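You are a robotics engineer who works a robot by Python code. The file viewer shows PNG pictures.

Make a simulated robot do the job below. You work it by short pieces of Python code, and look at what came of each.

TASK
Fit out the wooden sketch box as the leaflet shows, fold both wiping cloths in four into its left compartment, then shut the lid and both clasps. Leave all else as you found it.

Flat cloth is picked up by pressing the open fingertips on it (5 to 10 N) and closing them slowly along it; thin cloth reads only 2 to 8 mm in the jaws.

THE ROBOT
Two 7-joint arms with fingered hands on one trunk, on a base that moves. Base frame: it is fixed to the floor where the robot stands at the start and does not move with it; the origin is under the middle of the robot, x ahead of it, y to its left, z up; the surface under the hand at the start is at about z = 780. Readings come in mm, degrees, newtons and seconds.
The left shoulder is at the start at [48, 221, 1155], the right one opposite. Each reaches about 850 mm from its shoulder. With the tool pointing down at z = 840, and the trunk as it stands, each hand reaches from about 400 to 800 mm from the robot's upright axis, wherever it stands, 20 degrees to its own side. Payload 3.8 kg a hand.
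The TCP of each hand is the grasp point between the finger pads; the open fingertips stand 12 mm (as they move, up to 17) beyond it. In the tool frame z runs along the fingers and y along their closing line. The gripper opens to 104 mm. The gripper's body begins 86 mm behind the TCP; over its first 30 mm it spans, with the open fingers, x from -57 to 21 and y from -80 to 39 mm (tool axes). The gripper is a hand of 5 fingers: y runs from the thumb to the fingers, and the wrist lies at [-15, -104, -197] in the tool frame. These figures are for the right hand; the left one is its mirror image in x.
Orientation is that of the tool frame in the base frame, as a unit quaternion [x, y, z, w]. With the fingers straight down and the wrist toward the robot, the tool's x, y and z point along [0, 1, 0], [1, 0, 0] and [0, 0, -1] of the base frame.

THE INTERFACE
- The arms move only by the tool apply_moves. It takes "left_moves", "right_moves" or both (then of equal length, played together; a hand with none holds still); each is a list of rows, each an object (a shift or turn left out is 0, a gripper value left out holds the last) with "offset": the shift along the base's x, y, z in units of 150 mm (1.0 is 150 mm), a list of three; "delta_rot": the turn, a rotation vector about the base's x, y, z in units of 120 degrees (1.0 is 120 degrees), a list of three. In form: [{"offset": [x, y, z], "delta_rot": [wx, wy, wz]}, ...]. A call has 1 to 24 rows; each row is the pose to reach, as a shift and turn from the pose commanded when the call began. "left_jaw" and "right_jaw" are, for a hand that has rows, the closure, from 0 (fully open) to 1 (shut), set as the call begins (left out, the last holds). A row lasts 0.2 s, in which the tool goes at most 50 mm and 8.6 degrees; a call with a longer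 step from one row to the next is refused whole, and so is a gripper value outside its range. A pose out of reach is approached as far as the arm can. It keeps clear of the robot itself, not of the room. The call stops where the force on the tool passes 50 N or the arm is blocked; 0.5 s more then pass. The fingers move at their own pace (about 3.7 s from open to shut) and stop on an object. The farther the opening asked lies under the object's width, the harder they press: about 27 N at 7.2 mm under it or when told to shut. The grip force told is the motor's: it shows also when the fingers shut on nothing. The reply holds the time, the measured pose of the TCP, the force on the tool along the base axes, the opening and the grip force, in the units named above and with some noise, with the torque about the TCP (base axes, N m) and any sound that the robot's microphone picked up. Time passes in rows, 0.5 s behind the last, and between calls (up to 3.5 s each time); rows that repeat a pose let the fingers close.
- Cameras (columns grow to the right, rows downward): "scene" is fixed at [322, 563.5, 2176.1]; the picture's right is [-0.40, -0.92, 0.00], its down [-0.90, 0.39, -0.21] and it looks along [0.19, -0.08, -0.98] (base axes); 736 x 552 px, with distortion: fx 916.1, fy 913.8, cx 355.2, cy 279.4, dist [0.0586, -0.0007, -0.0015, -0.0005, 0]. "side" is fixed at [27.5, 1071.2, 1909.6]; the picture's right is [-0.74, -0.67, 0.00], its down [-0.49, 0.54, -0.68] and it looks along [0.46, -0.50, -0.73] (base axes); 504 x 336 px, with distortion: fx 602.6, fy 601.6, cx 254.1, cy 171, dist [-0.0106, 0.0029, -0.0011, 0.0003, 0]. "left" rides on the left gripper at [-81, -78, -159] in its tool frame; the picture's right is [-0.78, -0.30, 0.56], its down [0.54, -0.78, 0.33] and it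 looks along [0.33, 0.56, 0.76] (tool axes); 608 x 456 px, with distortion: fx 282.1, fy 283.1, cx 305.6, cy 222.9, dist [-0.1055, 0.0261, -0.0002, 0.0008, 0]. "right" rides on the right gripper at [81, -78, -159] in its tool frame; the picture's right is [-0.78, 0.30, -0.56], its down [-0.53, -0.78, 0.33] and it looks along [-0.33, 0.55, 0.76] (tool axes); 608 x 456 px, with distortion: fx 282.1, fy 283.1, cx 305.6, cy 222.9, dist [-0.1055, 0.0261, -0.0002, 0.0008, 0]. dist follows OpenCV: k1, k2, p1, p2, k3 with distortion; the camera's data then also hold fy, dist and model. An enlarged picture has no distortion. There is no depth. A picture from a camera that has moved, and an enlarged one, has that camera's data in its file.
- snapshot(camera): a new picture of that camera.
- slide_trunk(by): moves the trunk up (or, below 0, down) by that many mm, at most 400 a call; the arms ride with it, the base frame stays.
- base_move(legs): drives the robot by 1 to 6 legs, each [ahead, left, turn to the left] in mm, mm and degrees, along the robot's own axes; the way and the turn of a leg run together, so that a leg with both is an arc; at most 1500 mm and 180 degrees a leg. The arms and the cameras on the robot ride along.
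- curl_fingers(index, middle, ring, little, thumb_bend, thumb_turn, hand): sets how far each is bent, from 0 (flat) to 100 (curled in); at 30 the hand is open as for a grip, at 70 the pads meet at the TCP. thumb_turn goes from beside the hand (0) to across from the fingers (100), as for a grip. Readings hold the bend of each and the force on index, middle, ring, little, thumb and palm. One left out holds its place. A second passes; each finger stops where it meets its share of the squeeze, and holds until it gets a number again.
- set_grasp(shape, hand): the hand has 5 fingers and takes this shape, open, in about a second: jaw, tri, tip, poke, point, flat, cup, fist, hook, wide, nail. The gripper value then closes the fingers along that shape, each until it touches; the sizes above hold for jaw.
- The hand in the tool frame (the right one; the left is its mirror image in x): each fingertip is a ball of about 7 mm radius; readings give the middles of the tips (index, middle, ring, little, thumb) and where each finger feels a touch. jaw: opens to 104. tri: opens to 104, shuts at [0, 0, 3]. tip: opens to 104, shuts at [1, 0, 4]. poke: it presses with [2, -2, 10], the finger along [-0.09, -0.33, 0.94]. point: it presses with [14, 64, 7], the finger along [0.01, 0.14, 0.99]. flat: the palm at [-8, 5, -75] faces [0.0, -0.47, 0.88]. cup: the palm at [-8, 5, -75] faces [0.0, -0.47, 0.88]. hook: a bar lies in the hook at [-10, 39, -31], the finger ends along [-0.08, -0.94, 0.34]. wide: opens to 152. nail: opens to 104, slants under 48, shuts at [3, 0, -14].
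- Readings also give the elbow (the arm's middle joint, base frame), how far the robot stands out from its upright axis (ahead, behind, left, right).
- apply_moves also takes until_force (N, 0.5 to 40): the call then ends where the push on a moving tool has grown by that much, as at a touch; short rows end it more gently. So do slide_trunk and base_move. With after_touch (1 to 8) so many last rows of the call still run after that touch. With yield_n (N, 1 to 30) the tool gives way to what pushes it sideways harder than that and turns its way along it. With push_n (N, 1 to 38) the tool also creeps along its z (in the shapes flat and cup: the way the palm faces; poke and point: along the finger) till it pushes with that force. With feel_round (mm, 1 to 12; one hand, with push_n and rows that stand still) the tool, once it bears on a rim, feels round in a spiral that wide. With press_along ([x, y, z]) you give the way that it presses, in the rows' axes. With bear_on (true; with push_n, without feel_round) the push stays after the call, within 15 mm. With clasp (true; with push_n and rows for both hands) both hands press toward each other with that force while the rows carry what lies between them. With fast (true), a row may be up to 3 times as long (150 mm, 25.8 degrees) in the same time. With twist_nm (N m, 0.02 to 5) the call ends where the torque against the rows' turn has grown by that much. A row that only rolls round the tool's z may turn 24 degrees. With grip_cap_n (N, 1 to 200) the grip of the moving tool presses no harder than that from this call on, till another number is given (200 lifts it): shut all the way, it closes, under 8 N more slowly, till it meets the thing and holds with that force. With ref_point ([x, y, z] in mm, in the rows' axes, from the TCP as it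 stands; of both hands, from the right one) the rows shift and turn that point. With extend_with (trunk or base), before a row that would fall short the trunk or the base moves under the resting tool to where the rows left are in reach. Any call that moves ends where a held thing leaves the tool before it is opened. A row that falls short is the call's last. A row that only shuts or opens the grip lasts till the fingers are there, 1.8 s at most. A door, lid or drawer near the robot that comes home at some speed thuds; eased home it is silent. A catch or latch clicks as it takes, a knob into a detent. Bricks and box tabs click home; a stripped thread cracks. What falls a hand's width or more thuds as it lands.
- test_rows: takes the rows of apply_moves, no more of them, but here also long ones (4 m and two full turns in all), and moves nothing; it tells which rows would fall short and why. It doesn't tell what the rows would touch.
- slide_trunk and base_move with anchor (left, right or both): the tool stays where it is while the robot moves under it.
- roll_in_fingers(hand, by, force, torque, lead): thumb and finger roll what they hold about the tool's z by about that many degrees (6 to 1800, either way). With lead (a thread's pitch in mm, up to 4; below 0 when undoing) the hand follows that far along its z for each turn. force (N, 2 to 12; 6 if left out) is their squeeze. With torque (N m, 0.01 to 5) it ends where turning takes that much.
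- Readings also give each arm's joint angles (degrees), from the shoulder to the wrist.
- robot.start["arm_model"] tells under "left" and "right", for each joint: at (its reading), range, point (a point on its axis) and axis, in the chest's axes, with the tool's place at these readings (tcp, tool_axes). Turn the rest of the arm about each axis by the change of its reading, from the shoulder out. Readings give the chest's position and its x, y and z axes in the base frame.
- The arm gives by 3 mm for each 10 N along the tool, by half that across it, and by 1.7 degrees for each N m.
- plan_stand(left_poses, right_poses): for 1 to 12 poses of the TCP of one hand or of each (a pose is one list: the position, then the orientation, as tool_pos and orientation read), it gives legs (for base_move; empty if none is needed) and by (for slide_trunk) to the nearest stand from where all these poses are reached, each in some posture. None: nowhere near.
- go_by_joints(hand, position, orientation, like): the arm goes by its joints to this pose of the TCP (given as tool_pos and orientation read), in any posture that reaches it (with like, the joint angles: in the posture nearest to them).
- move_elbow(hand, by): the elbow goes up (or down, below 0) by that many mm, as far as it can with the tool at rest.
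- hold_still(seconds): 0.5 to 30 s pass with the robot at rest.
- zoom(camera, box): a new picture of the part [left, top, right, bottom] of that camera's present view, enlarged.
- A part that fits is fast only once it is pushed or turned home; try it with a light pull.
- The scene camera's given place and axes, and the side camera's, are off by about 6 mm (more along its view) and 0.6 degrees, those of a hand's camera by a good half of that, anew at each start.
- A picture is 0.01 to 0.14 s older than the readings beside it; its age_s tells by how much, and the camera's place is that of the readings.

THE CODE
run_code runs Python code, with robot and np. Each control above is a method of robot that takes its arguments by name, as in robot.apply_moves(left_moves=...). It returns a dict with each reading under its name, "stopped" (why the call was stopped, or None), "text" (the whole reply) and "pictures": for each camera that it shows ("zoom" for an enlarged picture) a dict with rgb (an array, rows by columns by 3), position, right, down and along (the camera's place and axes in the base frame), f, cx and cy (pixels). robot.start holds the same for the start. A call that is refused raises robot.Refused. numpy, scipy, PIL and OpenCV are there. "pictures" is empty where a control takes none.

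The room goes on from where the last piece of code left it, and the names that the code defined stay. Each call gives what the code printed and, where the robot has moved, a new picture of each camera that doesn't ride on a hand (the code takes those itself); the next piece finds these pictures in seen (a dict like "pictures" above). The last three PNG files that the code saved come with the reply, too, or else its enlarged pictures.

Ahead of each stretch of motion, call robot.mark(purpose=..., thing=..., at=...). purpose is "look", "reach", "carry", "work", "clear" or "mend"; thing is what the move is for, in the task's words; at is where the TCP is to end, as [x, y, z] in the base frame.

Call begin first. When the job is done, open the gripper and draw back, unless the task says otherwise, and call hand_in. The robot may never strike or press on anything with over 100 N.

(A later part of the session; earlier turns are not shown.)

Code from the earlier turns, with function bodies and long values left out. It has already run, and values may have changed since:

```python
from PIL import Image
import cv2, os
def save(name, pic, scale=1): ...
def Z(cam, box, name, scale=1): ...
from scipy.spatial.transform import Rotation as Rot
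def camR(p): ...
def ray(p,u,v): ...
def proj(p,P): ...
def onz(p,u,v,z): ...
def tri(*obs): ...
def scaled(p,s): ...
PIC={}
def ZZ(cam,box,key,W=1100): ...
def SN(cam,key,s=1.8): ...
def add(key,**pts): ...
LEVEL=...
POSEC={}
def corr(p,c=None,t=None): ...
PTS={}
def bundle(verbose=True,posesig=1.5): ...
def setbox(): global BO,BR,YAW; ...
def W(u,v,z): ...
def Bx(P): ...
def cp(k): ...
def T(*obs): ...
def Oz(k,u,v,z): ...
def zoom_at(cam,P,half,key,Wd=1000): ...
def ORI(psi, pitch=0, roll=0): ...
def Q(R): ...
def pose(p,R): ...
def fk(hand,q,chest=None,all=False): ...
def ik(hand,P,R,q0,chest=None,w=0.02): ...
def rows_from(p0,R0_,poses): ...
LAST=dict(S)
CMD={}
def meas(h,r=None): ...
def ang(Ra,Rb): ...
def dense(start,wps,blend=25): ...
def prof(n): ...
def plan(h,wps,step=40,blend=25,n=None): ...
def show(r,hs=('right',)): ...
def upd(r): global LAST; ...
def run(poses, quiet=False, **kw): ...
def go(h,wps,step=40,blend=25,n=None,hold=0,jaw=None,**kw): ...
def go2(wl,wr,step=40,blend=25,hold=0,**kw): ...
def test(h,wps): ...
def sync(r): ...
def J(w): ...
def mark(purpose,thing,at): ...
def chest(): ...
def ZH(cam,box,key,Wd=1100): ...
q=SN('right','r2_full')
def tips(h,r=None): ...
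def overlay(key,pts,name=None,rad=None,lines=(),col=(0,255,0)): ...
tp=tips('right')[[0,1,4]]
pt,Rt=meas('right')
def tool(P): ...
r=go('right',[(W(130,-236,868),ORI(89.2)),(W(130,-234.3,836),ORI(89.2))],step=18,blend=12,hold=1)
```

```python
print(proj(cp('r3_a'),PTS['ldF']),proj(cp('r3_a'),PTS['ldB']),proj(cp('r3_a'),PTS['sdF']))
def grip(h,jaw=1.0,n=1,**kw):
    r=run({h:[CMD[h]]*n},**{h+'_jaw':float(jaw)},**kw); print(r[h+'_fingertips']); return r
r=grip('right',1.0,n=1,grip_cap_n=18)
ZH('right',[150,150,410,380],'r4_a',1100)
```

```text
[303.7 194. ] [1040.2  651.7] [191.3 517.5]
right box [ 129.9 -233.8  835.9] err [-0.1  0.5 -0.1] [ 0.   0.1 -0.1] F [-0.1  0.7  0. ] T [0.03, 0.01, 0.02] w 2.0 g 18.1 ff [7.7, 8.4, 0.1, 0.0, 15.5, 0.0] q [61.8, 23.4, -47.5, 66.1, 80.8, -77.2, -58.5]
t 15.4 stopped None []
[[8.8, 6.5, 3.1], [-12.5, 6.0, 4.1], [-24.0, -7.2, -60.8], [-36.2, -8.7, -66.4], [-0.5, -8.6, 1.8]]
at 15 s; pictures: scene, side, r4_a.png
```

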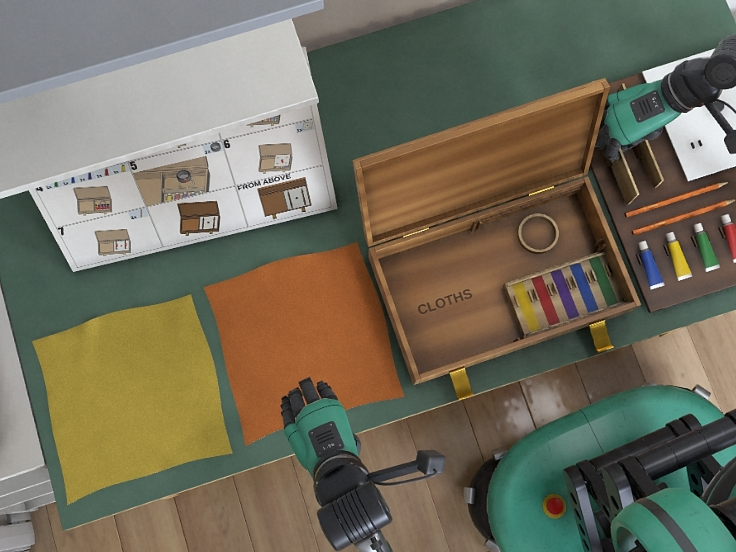

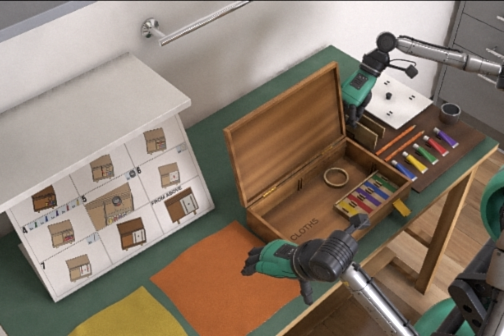

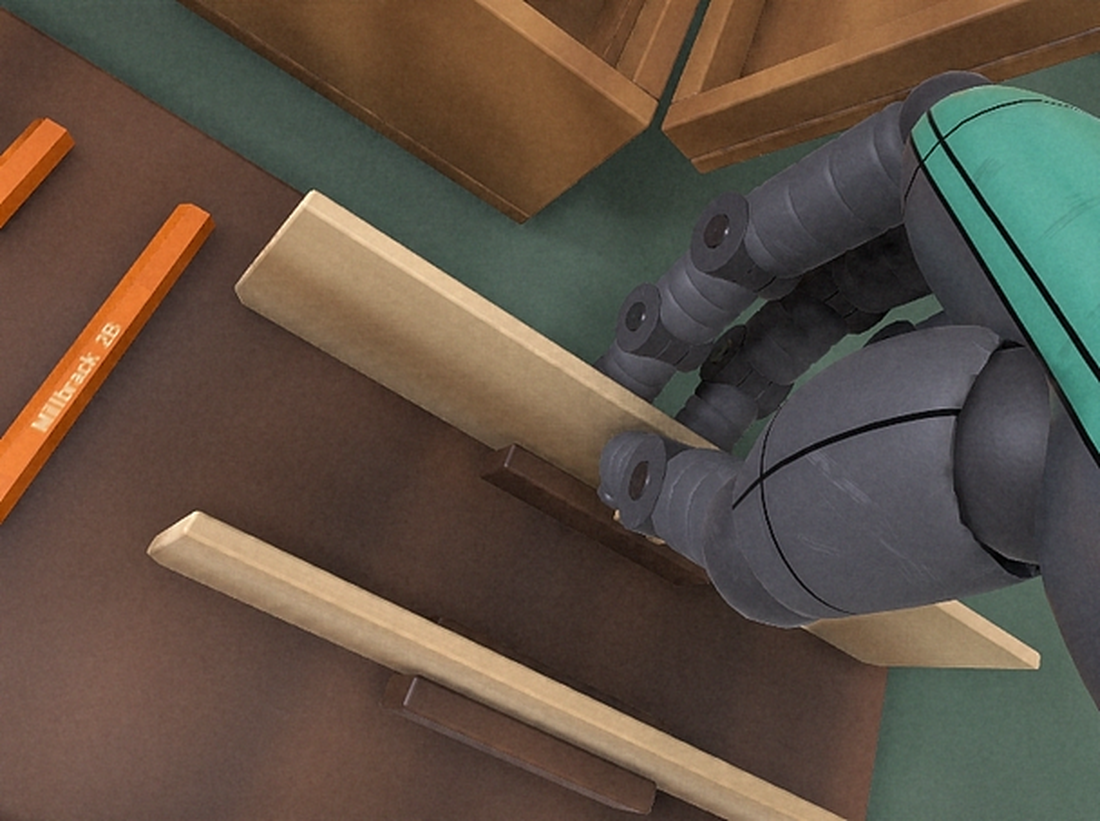

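```python
mark('carry','long divider',W(-17.3,4,834))
r=go('right',[(W(130,-234.5,880),ORI(89.2)),(W(110,-238,905),ORI(89.2)),(W(-35,-232,912),ORI(90)),(W(-35,-40,912),ORI(90)),(W(-21,4,902),ORI(90))],step=36,blend=18,hold=1)
q=SN('right','r5_full'); q['pose']='r5'
zoom_at('scene',W(0,4,870),90,'sc_h5',1300)
zoom_at('side',W(0,4,870),60,'sd_h5',1200)
```

```text
right box [-21.    4.6 901.3] err [ 0.   0.6 -0.7] [-0.3 -0.1 -0.1] F [ 0.   0.  -0.3] T [-0.01, 0.0, -0.01] w 1.2 g 18.9 ff [8.3, 8.4, 0.0, 0.0, 16.8, 0.0] q [64.4, 3.0, -60.1, 83.8, 64.1, -74.6, -19.9]
t 19.0 stopped None []
at 19 s; pictures: scene, side, r5_full.png, sc_h5.png, sd_h5.png
```

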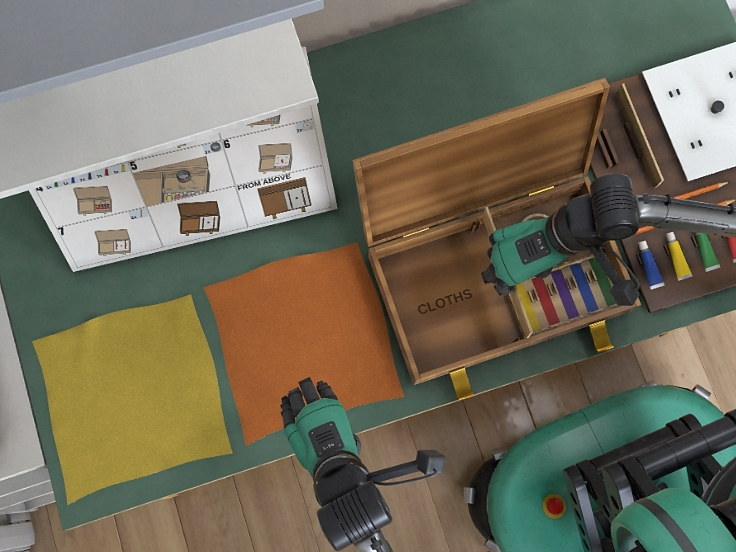

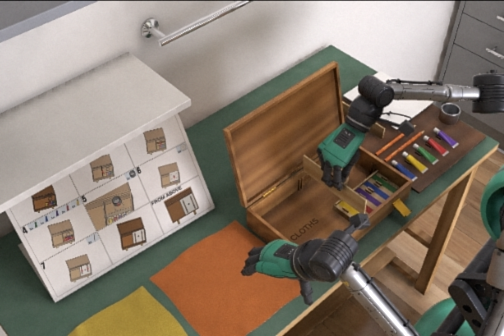

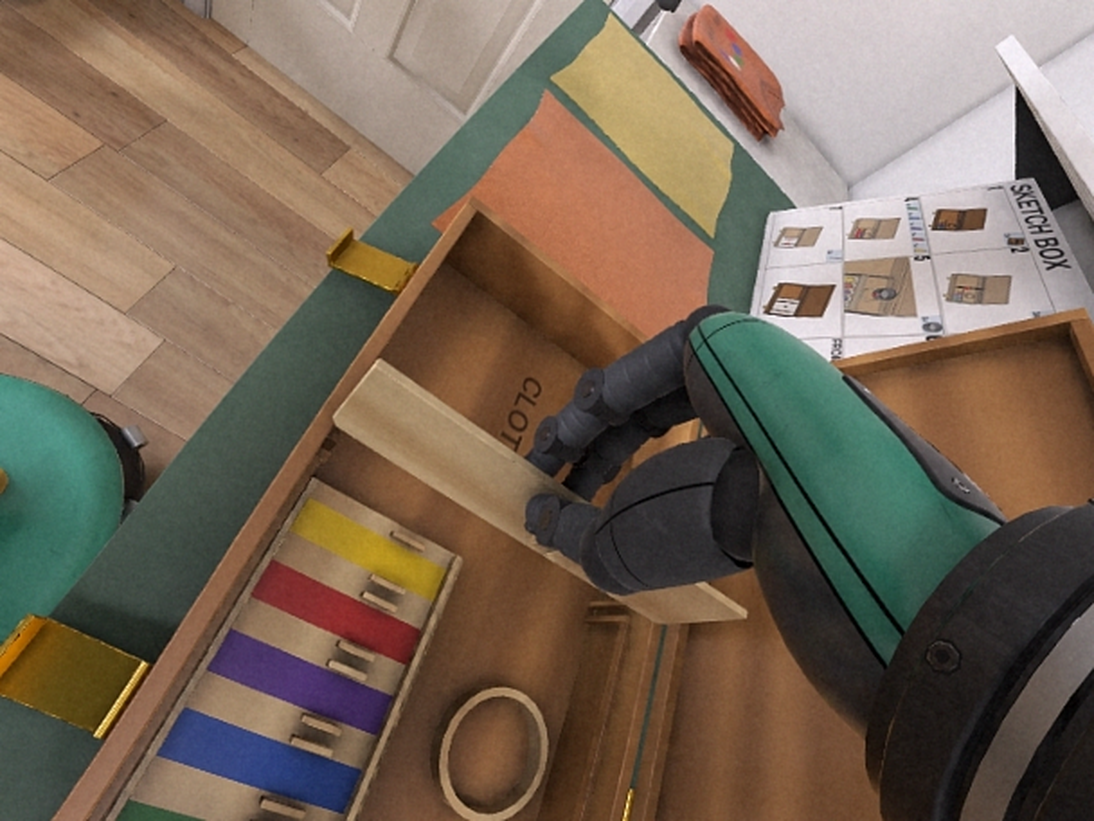

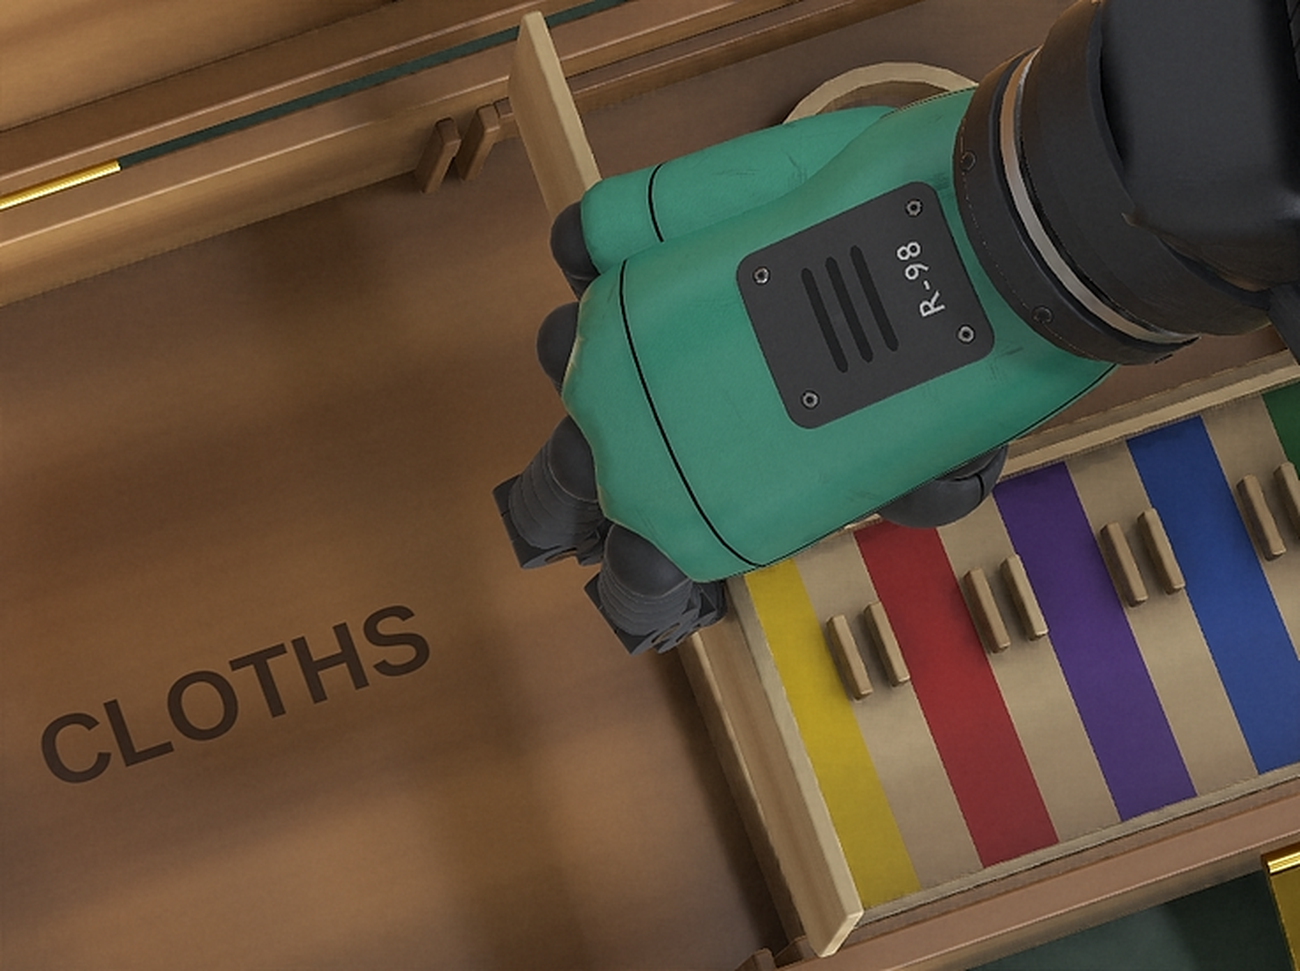

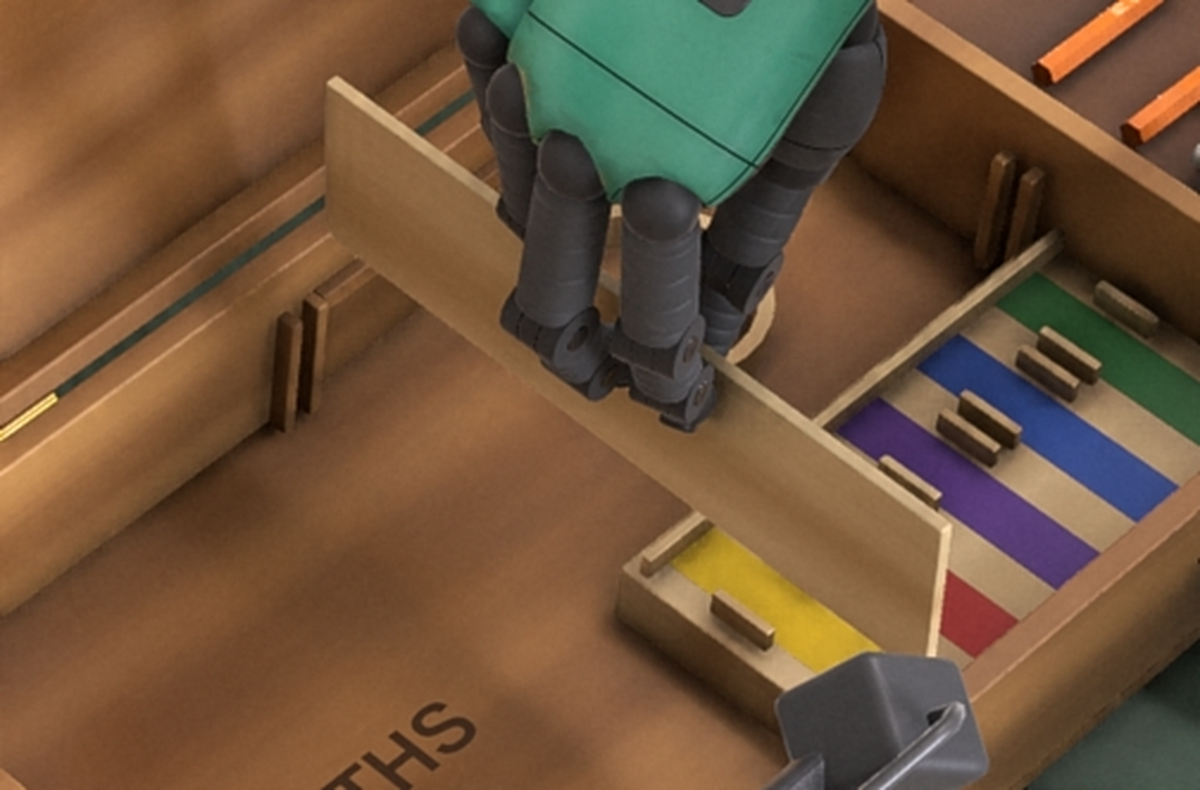

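```python
ZH('right',[150,180,270,290],'r5_f',1000)
ZH('right',[310,290,430,380],'r5_b',1000)
zoom_at('scene',W(-95,4,865),30,'sc_h5f',1000)
```

```text
at 19 s; pictures: r5_f.png, r5_b.png, sc_h5f.png
```

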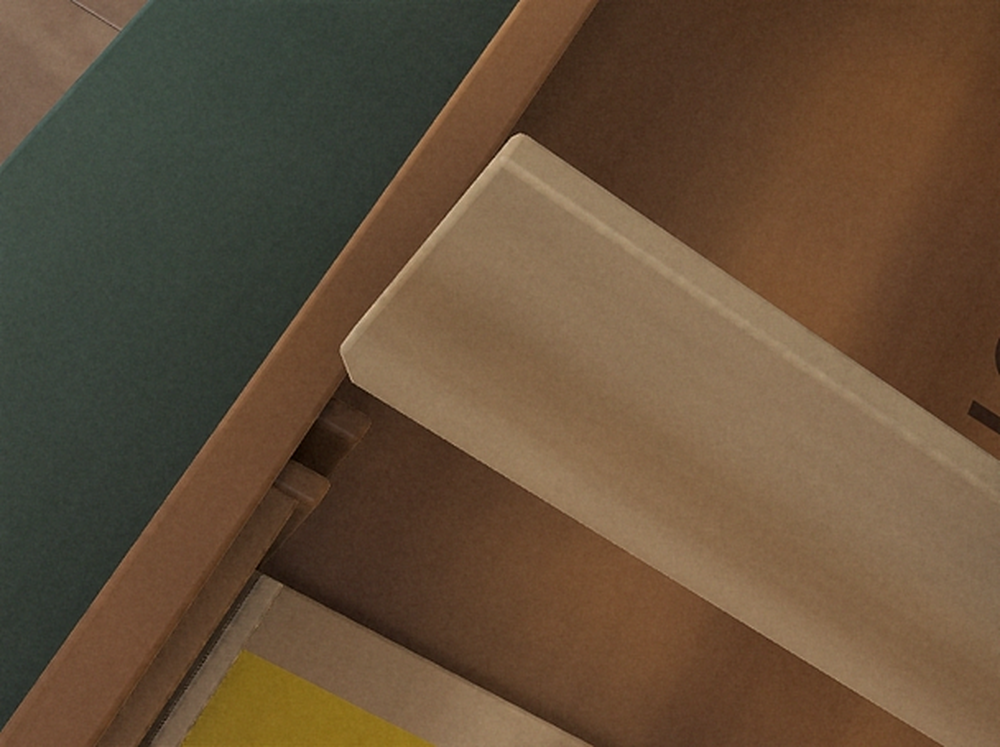

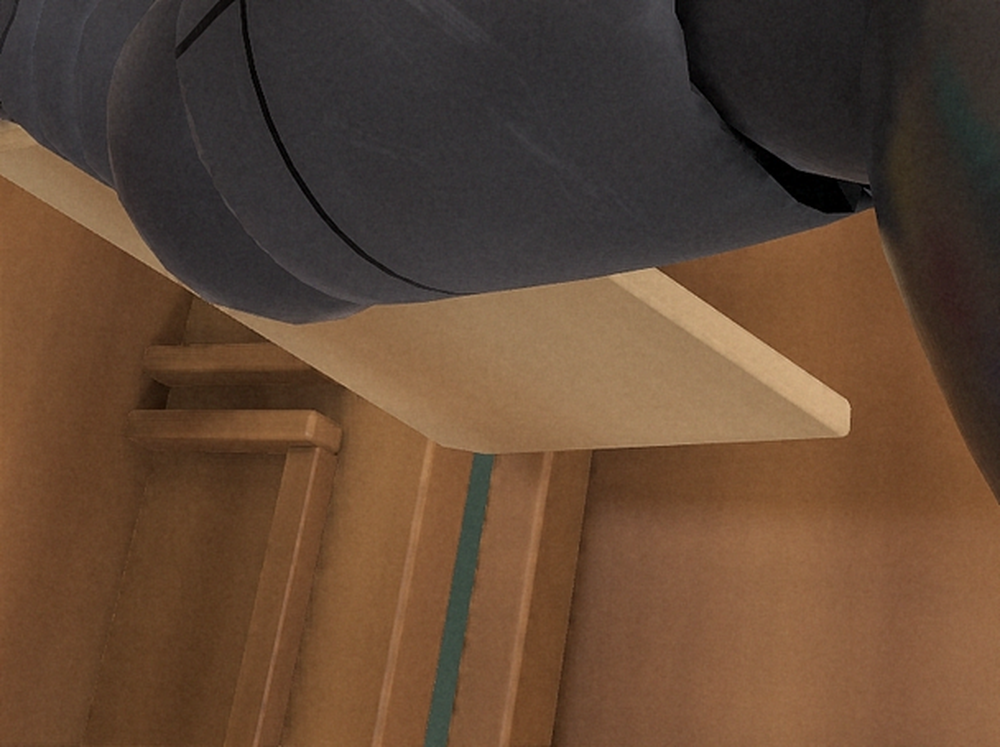

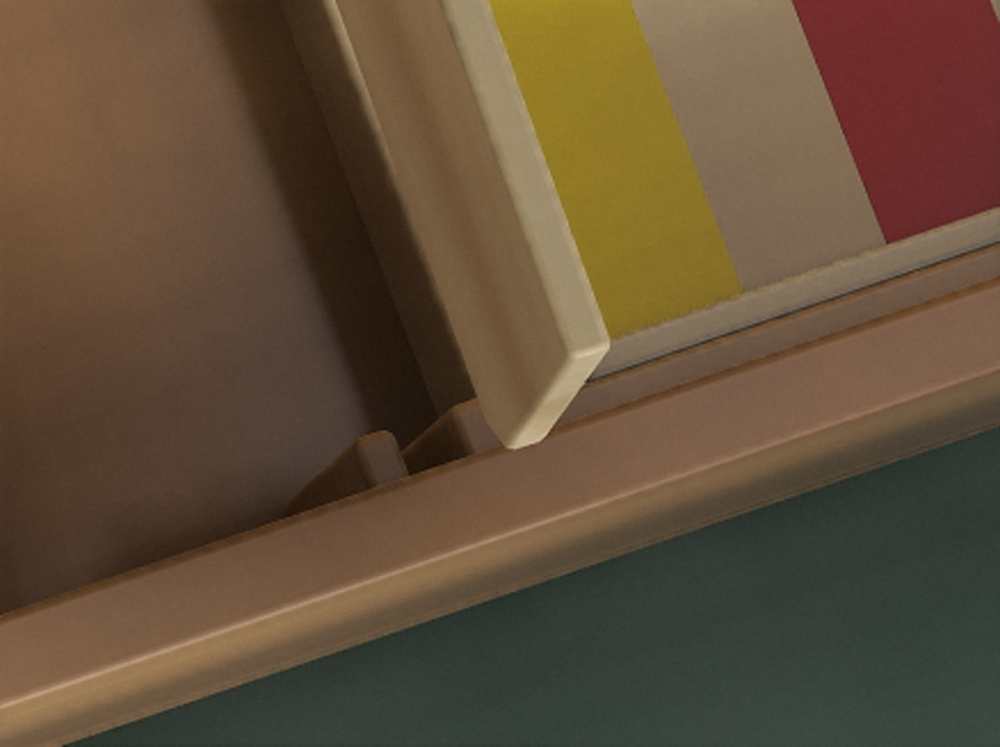

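```python
add('r5_f',rFL=(350,421),rFR=(305,480)); add('sc_h5f',rFL=(383,457)); add('sc_slotF',rFL=(450,369),rFR=(519,346))
add('r5_b',rBR=(326,430)); add('sc_slotB',rBR=(529,373),rBL=(458,398)); add('sd_h5',rBR=(315,299),rBL=(290,318))
add('r5_full',ring=(494,754),D=(471,195),sy1=(447,568),sy2=(436,598),sr1=(423,631),sr2=(410,666),sp1=(396,700),sp2=(380,737),oFR=(432,223),yBR=(712,237),oBL=(713,251))
LEVEL.append(['rFL','rFR','rBL','rBR'])
bundle(); setbox(); print(BO,YAW)
for n in ['rFL','rFR','rBL','rBR']: print(n,Bx(PTS[n]))
print('FT',T(('sc_h5',855,912),('sd_h5',946,527)),T(('sc_h5f',590,352),('sd_h5',946,527),('r5_f',509,145)))
print('BT',T(('sc_h5',532,14),('sd_h5',333,79)),T(('sc_h5',532,14),('sd_h5',333,79),('r5_b',850,418)))
print('FB',T(('sc_h5f',526,444),('r5_f',347,338)))
print('BB',T(('sc_h5',510,82),('sd_h5',326,220)), T(('sd_h5',332,215),('r5_b',482,453),('sc_h5',526,77)))
```

```text
cost 54.948702821578564 569
scene [-7.26, -0.14, 3.36, -0.2, 0.37, -0.17]
side [2.23, -1.52, -0.49, -0.26, -0.29, -0.37]
left [0.85, -0.32, -1.17, 0.12, -0.25, 0.45]
right [-0.9, -0.43, -0.87, 0.22, -0.14, 0.11]
{'l0': array([-0.2, -0.6,  0. ]), 'r0': array([0.4, 0.2, 0.8]), 'r1': array([-0.4,  0.1, -0.5]), 'r2': array([-0.2, -0.3,  0.5]), 'r5': array([ 0.1,  0.2, -1. ])}
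[('r5_full', 'sy2', array([-2.6,  2.4])), ('r5_full', 'sr2', array([-3.5, -1.3])), ('r5_full', 'sp1', array([-2.6, -3.1])), ('sc_lid', 'lidL', array([-5. , -2.2])), ('sd_box', 'C', array([ 1.7, -3.7])), ('sd_box', 'D', array([-0.5,  4.3])), ('sd_lid', 'lidL', array([6.5, 0.7]))]
[509.6 259.9   0. ] -4.702144547581841
rFL [-93.6   9.1 828.3]
rFR [-93.9   0.3 828.1]
rBL [ 94.    8.9 828.4]
rBR [ 94.2  -0.4 828. ]
FT (array([-97.5,   6.6, 910.7]), [0.3, 0.3]) (array([-98.3,   7.2, 911.8]), [0.3, 0.1, 0.4])
BT (array([ 93. ,   1.6, 908.2]), [0.2, 0.2]) (array([ 93.2,   1.3, 907.7]), [0.3, 0.3, 0.1])
FB (array([-99.6,   4.3, 863.1]), [0.2, 0.2])
BB (array([ 92.9,  -0.5, 857.9]), [0.1, 0.1]) (array([ 93.1,  -3.5, 857.3]), [0.4, 0.3, 0.6])
at 19 s; pictures: none, as the robot has not moved
```

```python
def kabsch(A,B):
    A=np.array(A,float);B=np.array(B,float);a=A.mean(0);b=B.mean(0)
    R,_=Rot.align_vectors(B-b,A-a); R=R.as_matrix(); return R,b-R@a,np.linalg.norm((A@R.T+b-R@a)-B,axis=1)
def retarget(h,Ro,to,Rg,tg):
    # object pose now (Ro,to) and goal (Rg,tg), in box frame -> commanded tool pose
    p,R=CMD[h]; D=Rg@Ro.T; pb=Bx(p)
    return W(*(D@(pb-to)+tg)), BR@D@BR.T@R
Mld=[(-95.8,0,0),(95.8,0,0),(-95.8,0,-49.5),(95.8,0,-49.5)]
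Ro,to,e=kabsch(Mld,[(-98.3,7.2,911.8),(93.2,1.3,907.7),(-99.6,4.3,863.1),(92.6,-2.7,857.6)])
print(Rot.from_matrix(Ro).as_euler('xyz',degrees=True).round(2).tolist(),to,e)
a=retarget('right',Ro,to,np.eye(3),np.array([0.2,4.5,906.]))
b=retarget('right',Ro,to,np.eye(3),np.array([0.2,4.5,890.]))
print(Bx(a[0]),Bx(b[0]))
r=go('right',[a,b],step=9,blend=3,hold=1,until_force=4)
def ends(n,zf=850):
    ZH('right',[150,180,270,290],f'r{n}_f',800)
    ZH('right',[310,290,430,380],f'r{n}_b',800)
    zoom_at('scene',W(-95,4,zf),30,f'sc_h{n}f',800)
    zoom_at('scene',W(95,4,zf),30,f'sc_h{n}b',800)
    zoom_at('side',W(95,4,zf),24,f'sd_h{n}b',800)
    zoom_at('side',W(-95,4,zf),24,f'sd_h{n}f',800)
def sheet(keys,name,cols=2):
    ims=[PIC[k]['rgb'] for k in keys]; H=max(i.shape[0] for i in ims); Wd=max(i.shape[1] for i in ims)
    rows=int(np.ceil(len(ims)/cols)); o=np.zeros((rows*H,cols*Wd,3),np.uint8)
    for j,i in enumerate(ims): o[(j//cols)*H:(j//cols)*H+i.shape[0],(j%cols)*Wd:(j%cols)*Wd+i.shape[1]]=i
    save(name,o); print(name,keys,'cell',Wd,H)
ends(6)
sheet(['r6_f','r6_b'],'a.png');sheet(['sc_h6f','sc_h6b'],'b.png');sheet(['sd_h6f','sd_h6b'],'c.png')
```

```text
[-4.03, 1.4, -1.92] [ -2.4   4.2 909.7] [0.4 0.4 0.5 0.8]
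[-18.1   4.5 897.8] [-18.1   4.5 881.8]
right box [-18.1   4.7 880.9] err [ 0.   0.2 -0.9] [-0.3  0.  -0.2] F [ 0.1  0.1 -0.3] T [-0.01, 0.01, 0.0] w 0.8 g 18.3 ff [7.9, 8.7, 0.0, 0.0, 16.6, 0.0] q [60.6, 5.2, -59.9, 84.9, 64.1, -69.6, -24.9]
t 21.0 stopped None []
a.png ['r6_f', 'r6_b'] cell 800 597
b.png ['sc_h6f', 'sc_h6b'] cell 800 598
c.png ['sd_h6f', 'sd_h6b'] cell 800 527
at 21 s; pictures: scene, side, a.png, b.png, c.png
```

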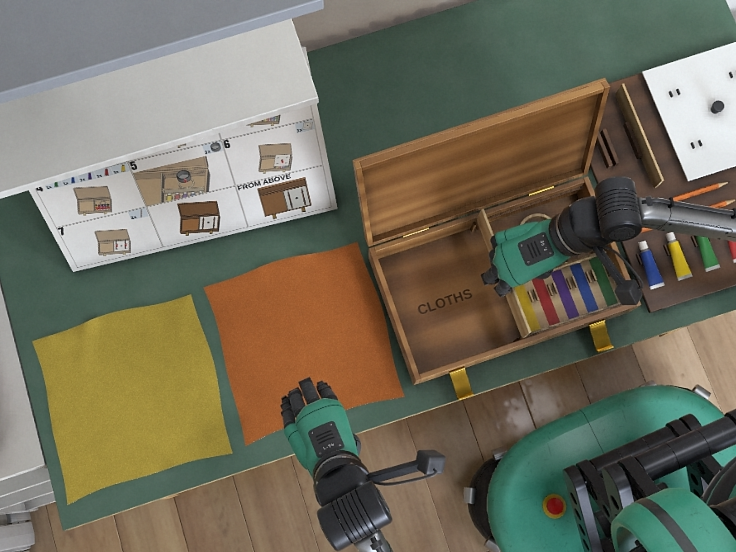

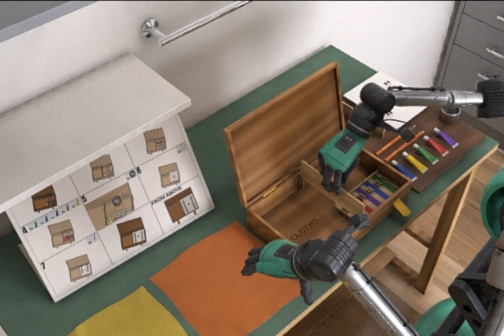

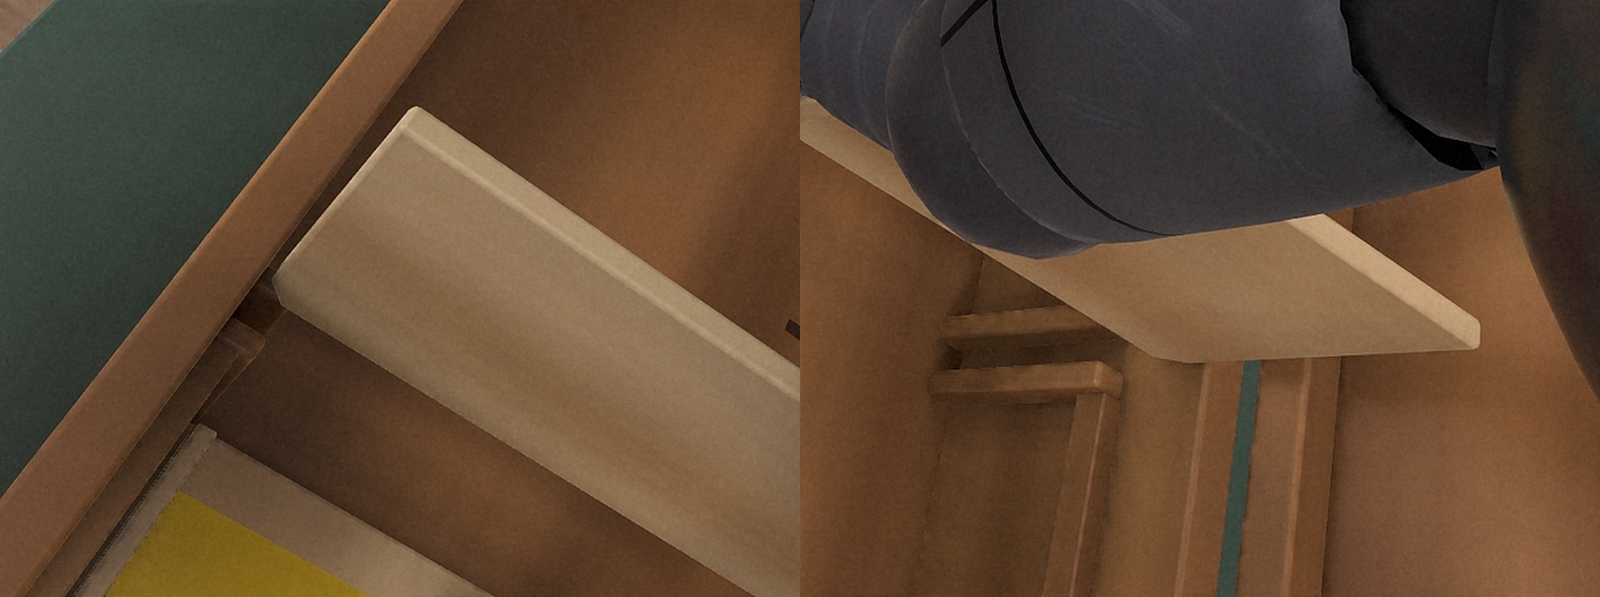

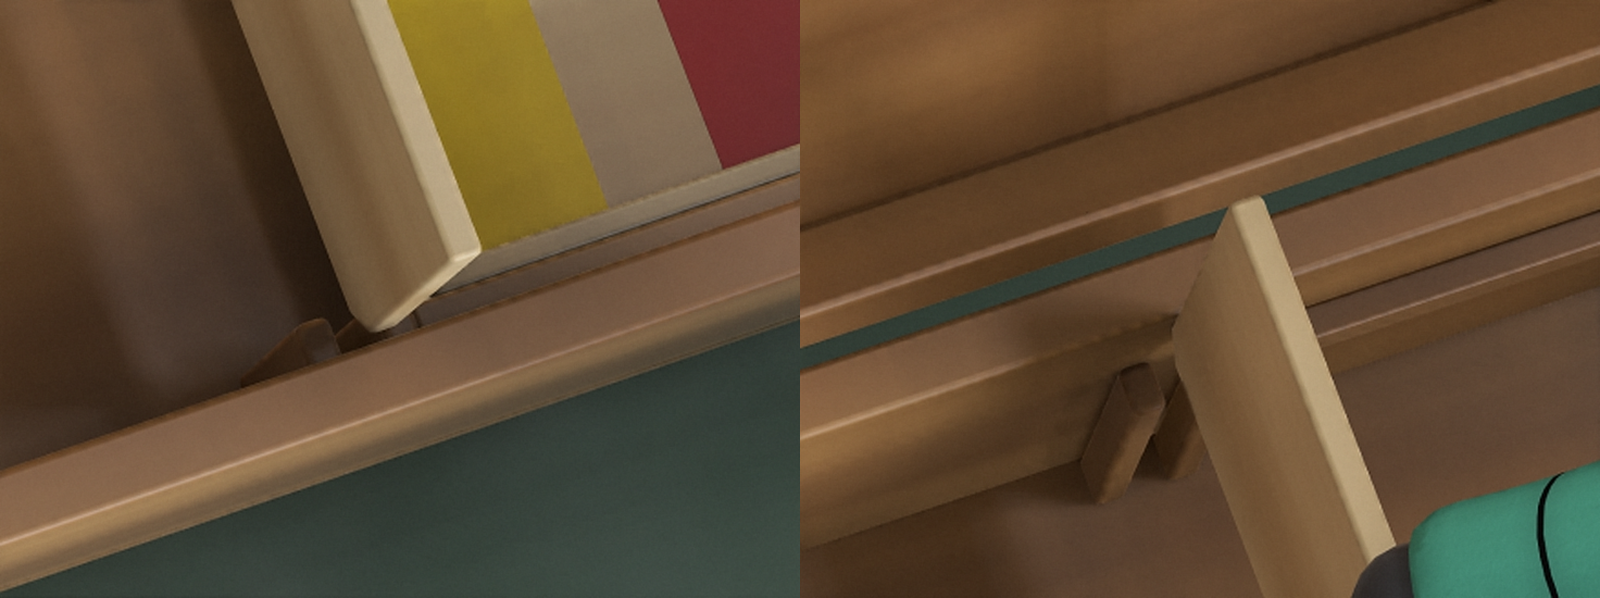

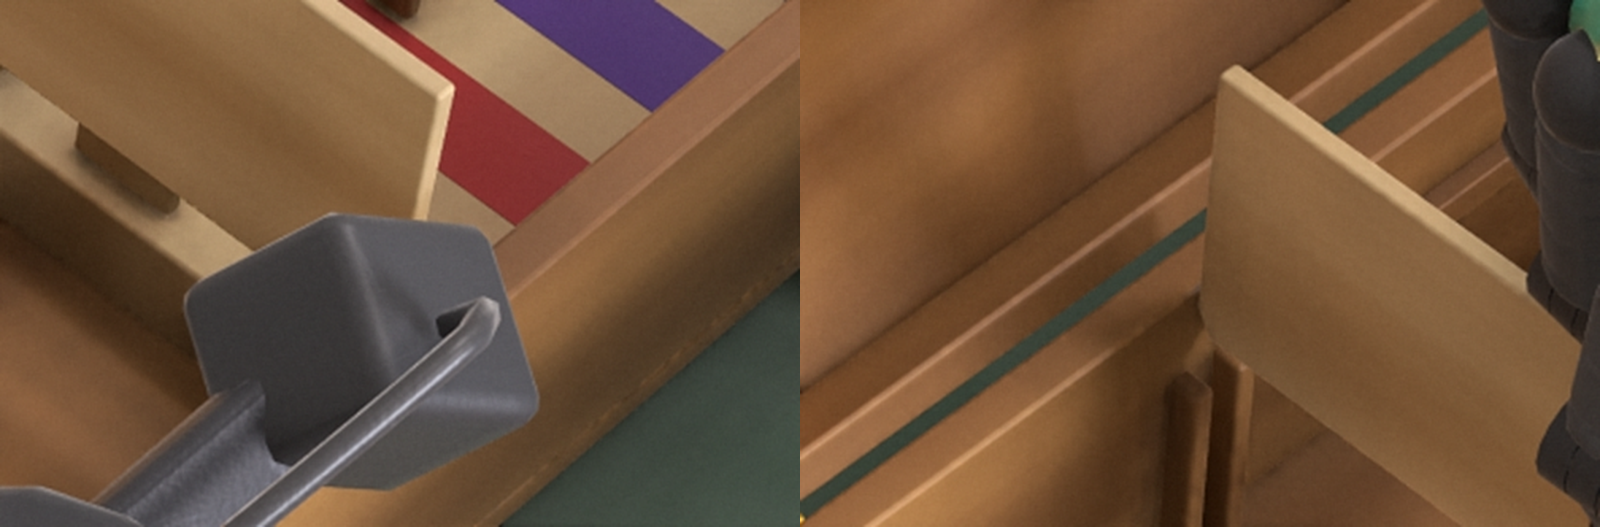

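```python
POSEC['r6']=POSEC['r5']
print('FT',T(('sc_h6f',463,256),('sd_h6f',445,92)),T(('sc_h6f',463,256),('sd_h6f',445,92),('r6_f',408,116)))
print('BT',T(('sc_h6b',446,199),('sd_h6b',432,69)),T(('sc_h6b',446,199),('sd_h6b',432,69),('r6_b',680,334)))
print('FB',T(('sc_h6f',380,328),('r6_f',278,270)))
print('BB left face',T(('sc_h6b',375,326),('sd_h6b',400,311)))
def plate_lines(L,H,t,ch,R,o):
    ls=[]
    for s in(-t/2,t/2):
        P=[(-L/2,s,0),(L/2,s,0),(L/2,s,-H+ch),(L/2-ch,s,-H),(-L/2+ch,s,-H),(-L/2,s,-H+ch)]
        P=[W(*(R@np.array(p)+o)) for p in P]; ls+=[(P[i],P[(i+1)%6]) for i in range(6)]
    return ls
def ovsheet(keys,name,pts=(),lines=(),cols=2):
    for k in keys:
        overlay(k,pts,'tmp_ov.png',lines=lines); PIC['_'+k]={'rgb':np.array(Image.open('tmp_ov.png'))}
    os.remove('tmp_ov.png'); sheet(['_'+k for k in keys],name,cols)
ls=plate_lines(191.6,54,4,4.5,np.eye(3),np.array([0.2,4.5,889.1]))
ovsheet(['r6_f','r6_b','sc_h6f','sc_h6b'],'a.png',[PTS[n] for n in ['rFL','rFR','rBL','rBR']],ls)
```

```text
FT (array([-95.6,   4.3, 889.7]), [0.3, 0.3]) (array([-95.8,   4.2, 889.4]), [0.5, 0.2, 0.5])
BT (array([ 95.9,   3.7, 890.2]), [0.4, 0.4]) (array([ 96. ,   3.6, 889.7]), [0.5, 0.5, 0.2])
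FB (array([-95.9,   4.9, 840. ]), [0.4, 0.4])
BB left face (array([ 96.7,   5.3, 839.4]), [0.3, 0.3])
a.png ['_r6_f', '_r6_b', '_sc_h6f', '_sc_h6b'] cell 800 598
at 21 s; pictures: a.png
```

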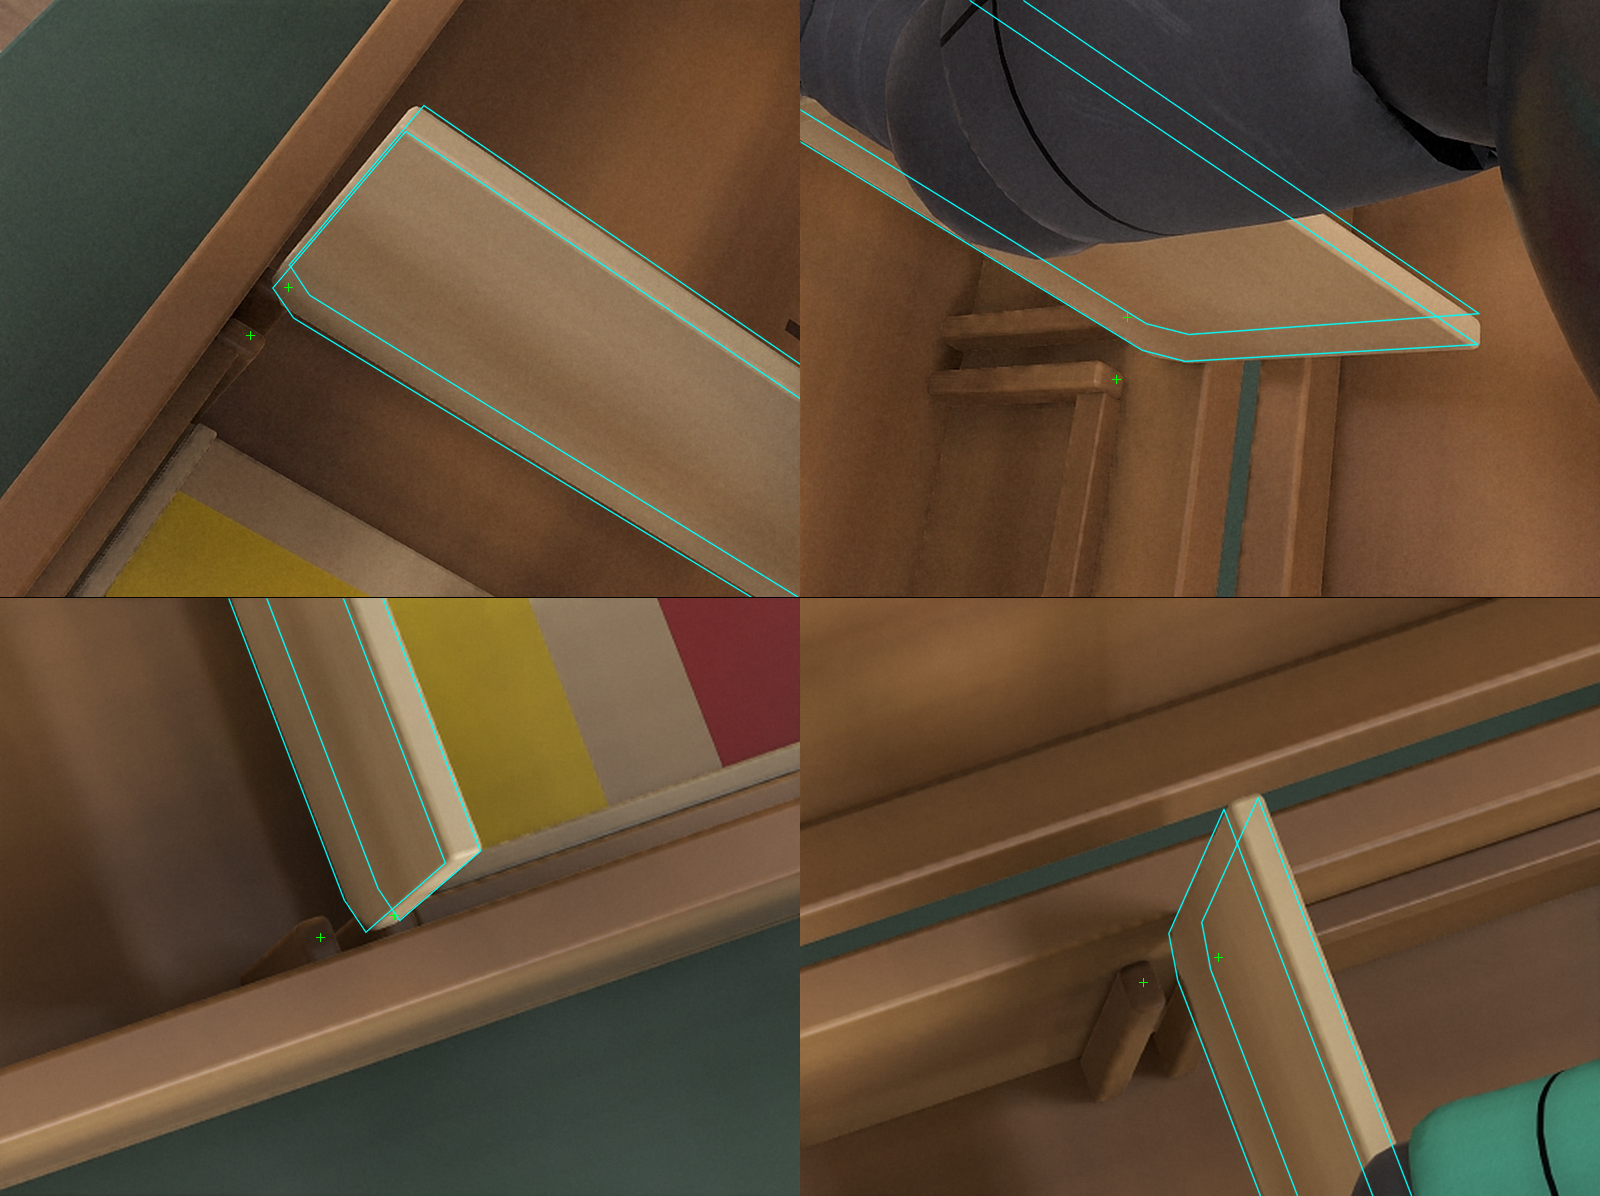

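```python
def rel(h,du=0,dv=0,dz=0,yaw=0,base=None):
    p,R=base or CMD[h]; return p+BR@np.array([du,dv,dz],float), Rot.from_euler('z',yaw,degrees=True).as_matrix()@R
r=go('right',[rel('right',0,0.3,-3,0.1),rel('right',0,0.3,-54,0.1)],step=5,blend=1,until_force=6)
ends(7,830)
sheet(['r7_f','r7_b','sc_h7f','sc_h7b'],'a.png');sheet(['sd_h7f','sd_h7b'],'c.png')
```

```text
right box [-18.2   6.4 873.1] err [0. 0. 0.] [0. 0. 0.] F [-0.1  0.2  0. ] T [-0.02, -0.01, -0.01] w 1.6 g 18.5 ff [8.3, 9.0, 0.1, 0.0, 17.1, 0.0] q [60.1, 4.8, -60.1, 83.8, 64.2, -69.0, -26.1]
t 22.5 stopped stopped in row 5 (right hand): the force on the tool changed by as much as was asked; the commanded pose now lies on the row's line, as far along as the tool got []
a.png ['r7_f', 'r7_b', 'sc_h7f', 'sc_h7b'] cell 800 598
c.png ['sd_h7f', 'sd_h7b'] cell 800 527
at 23 s; pictures: scene, side, sd_h7f.png, a.png, c.png
```

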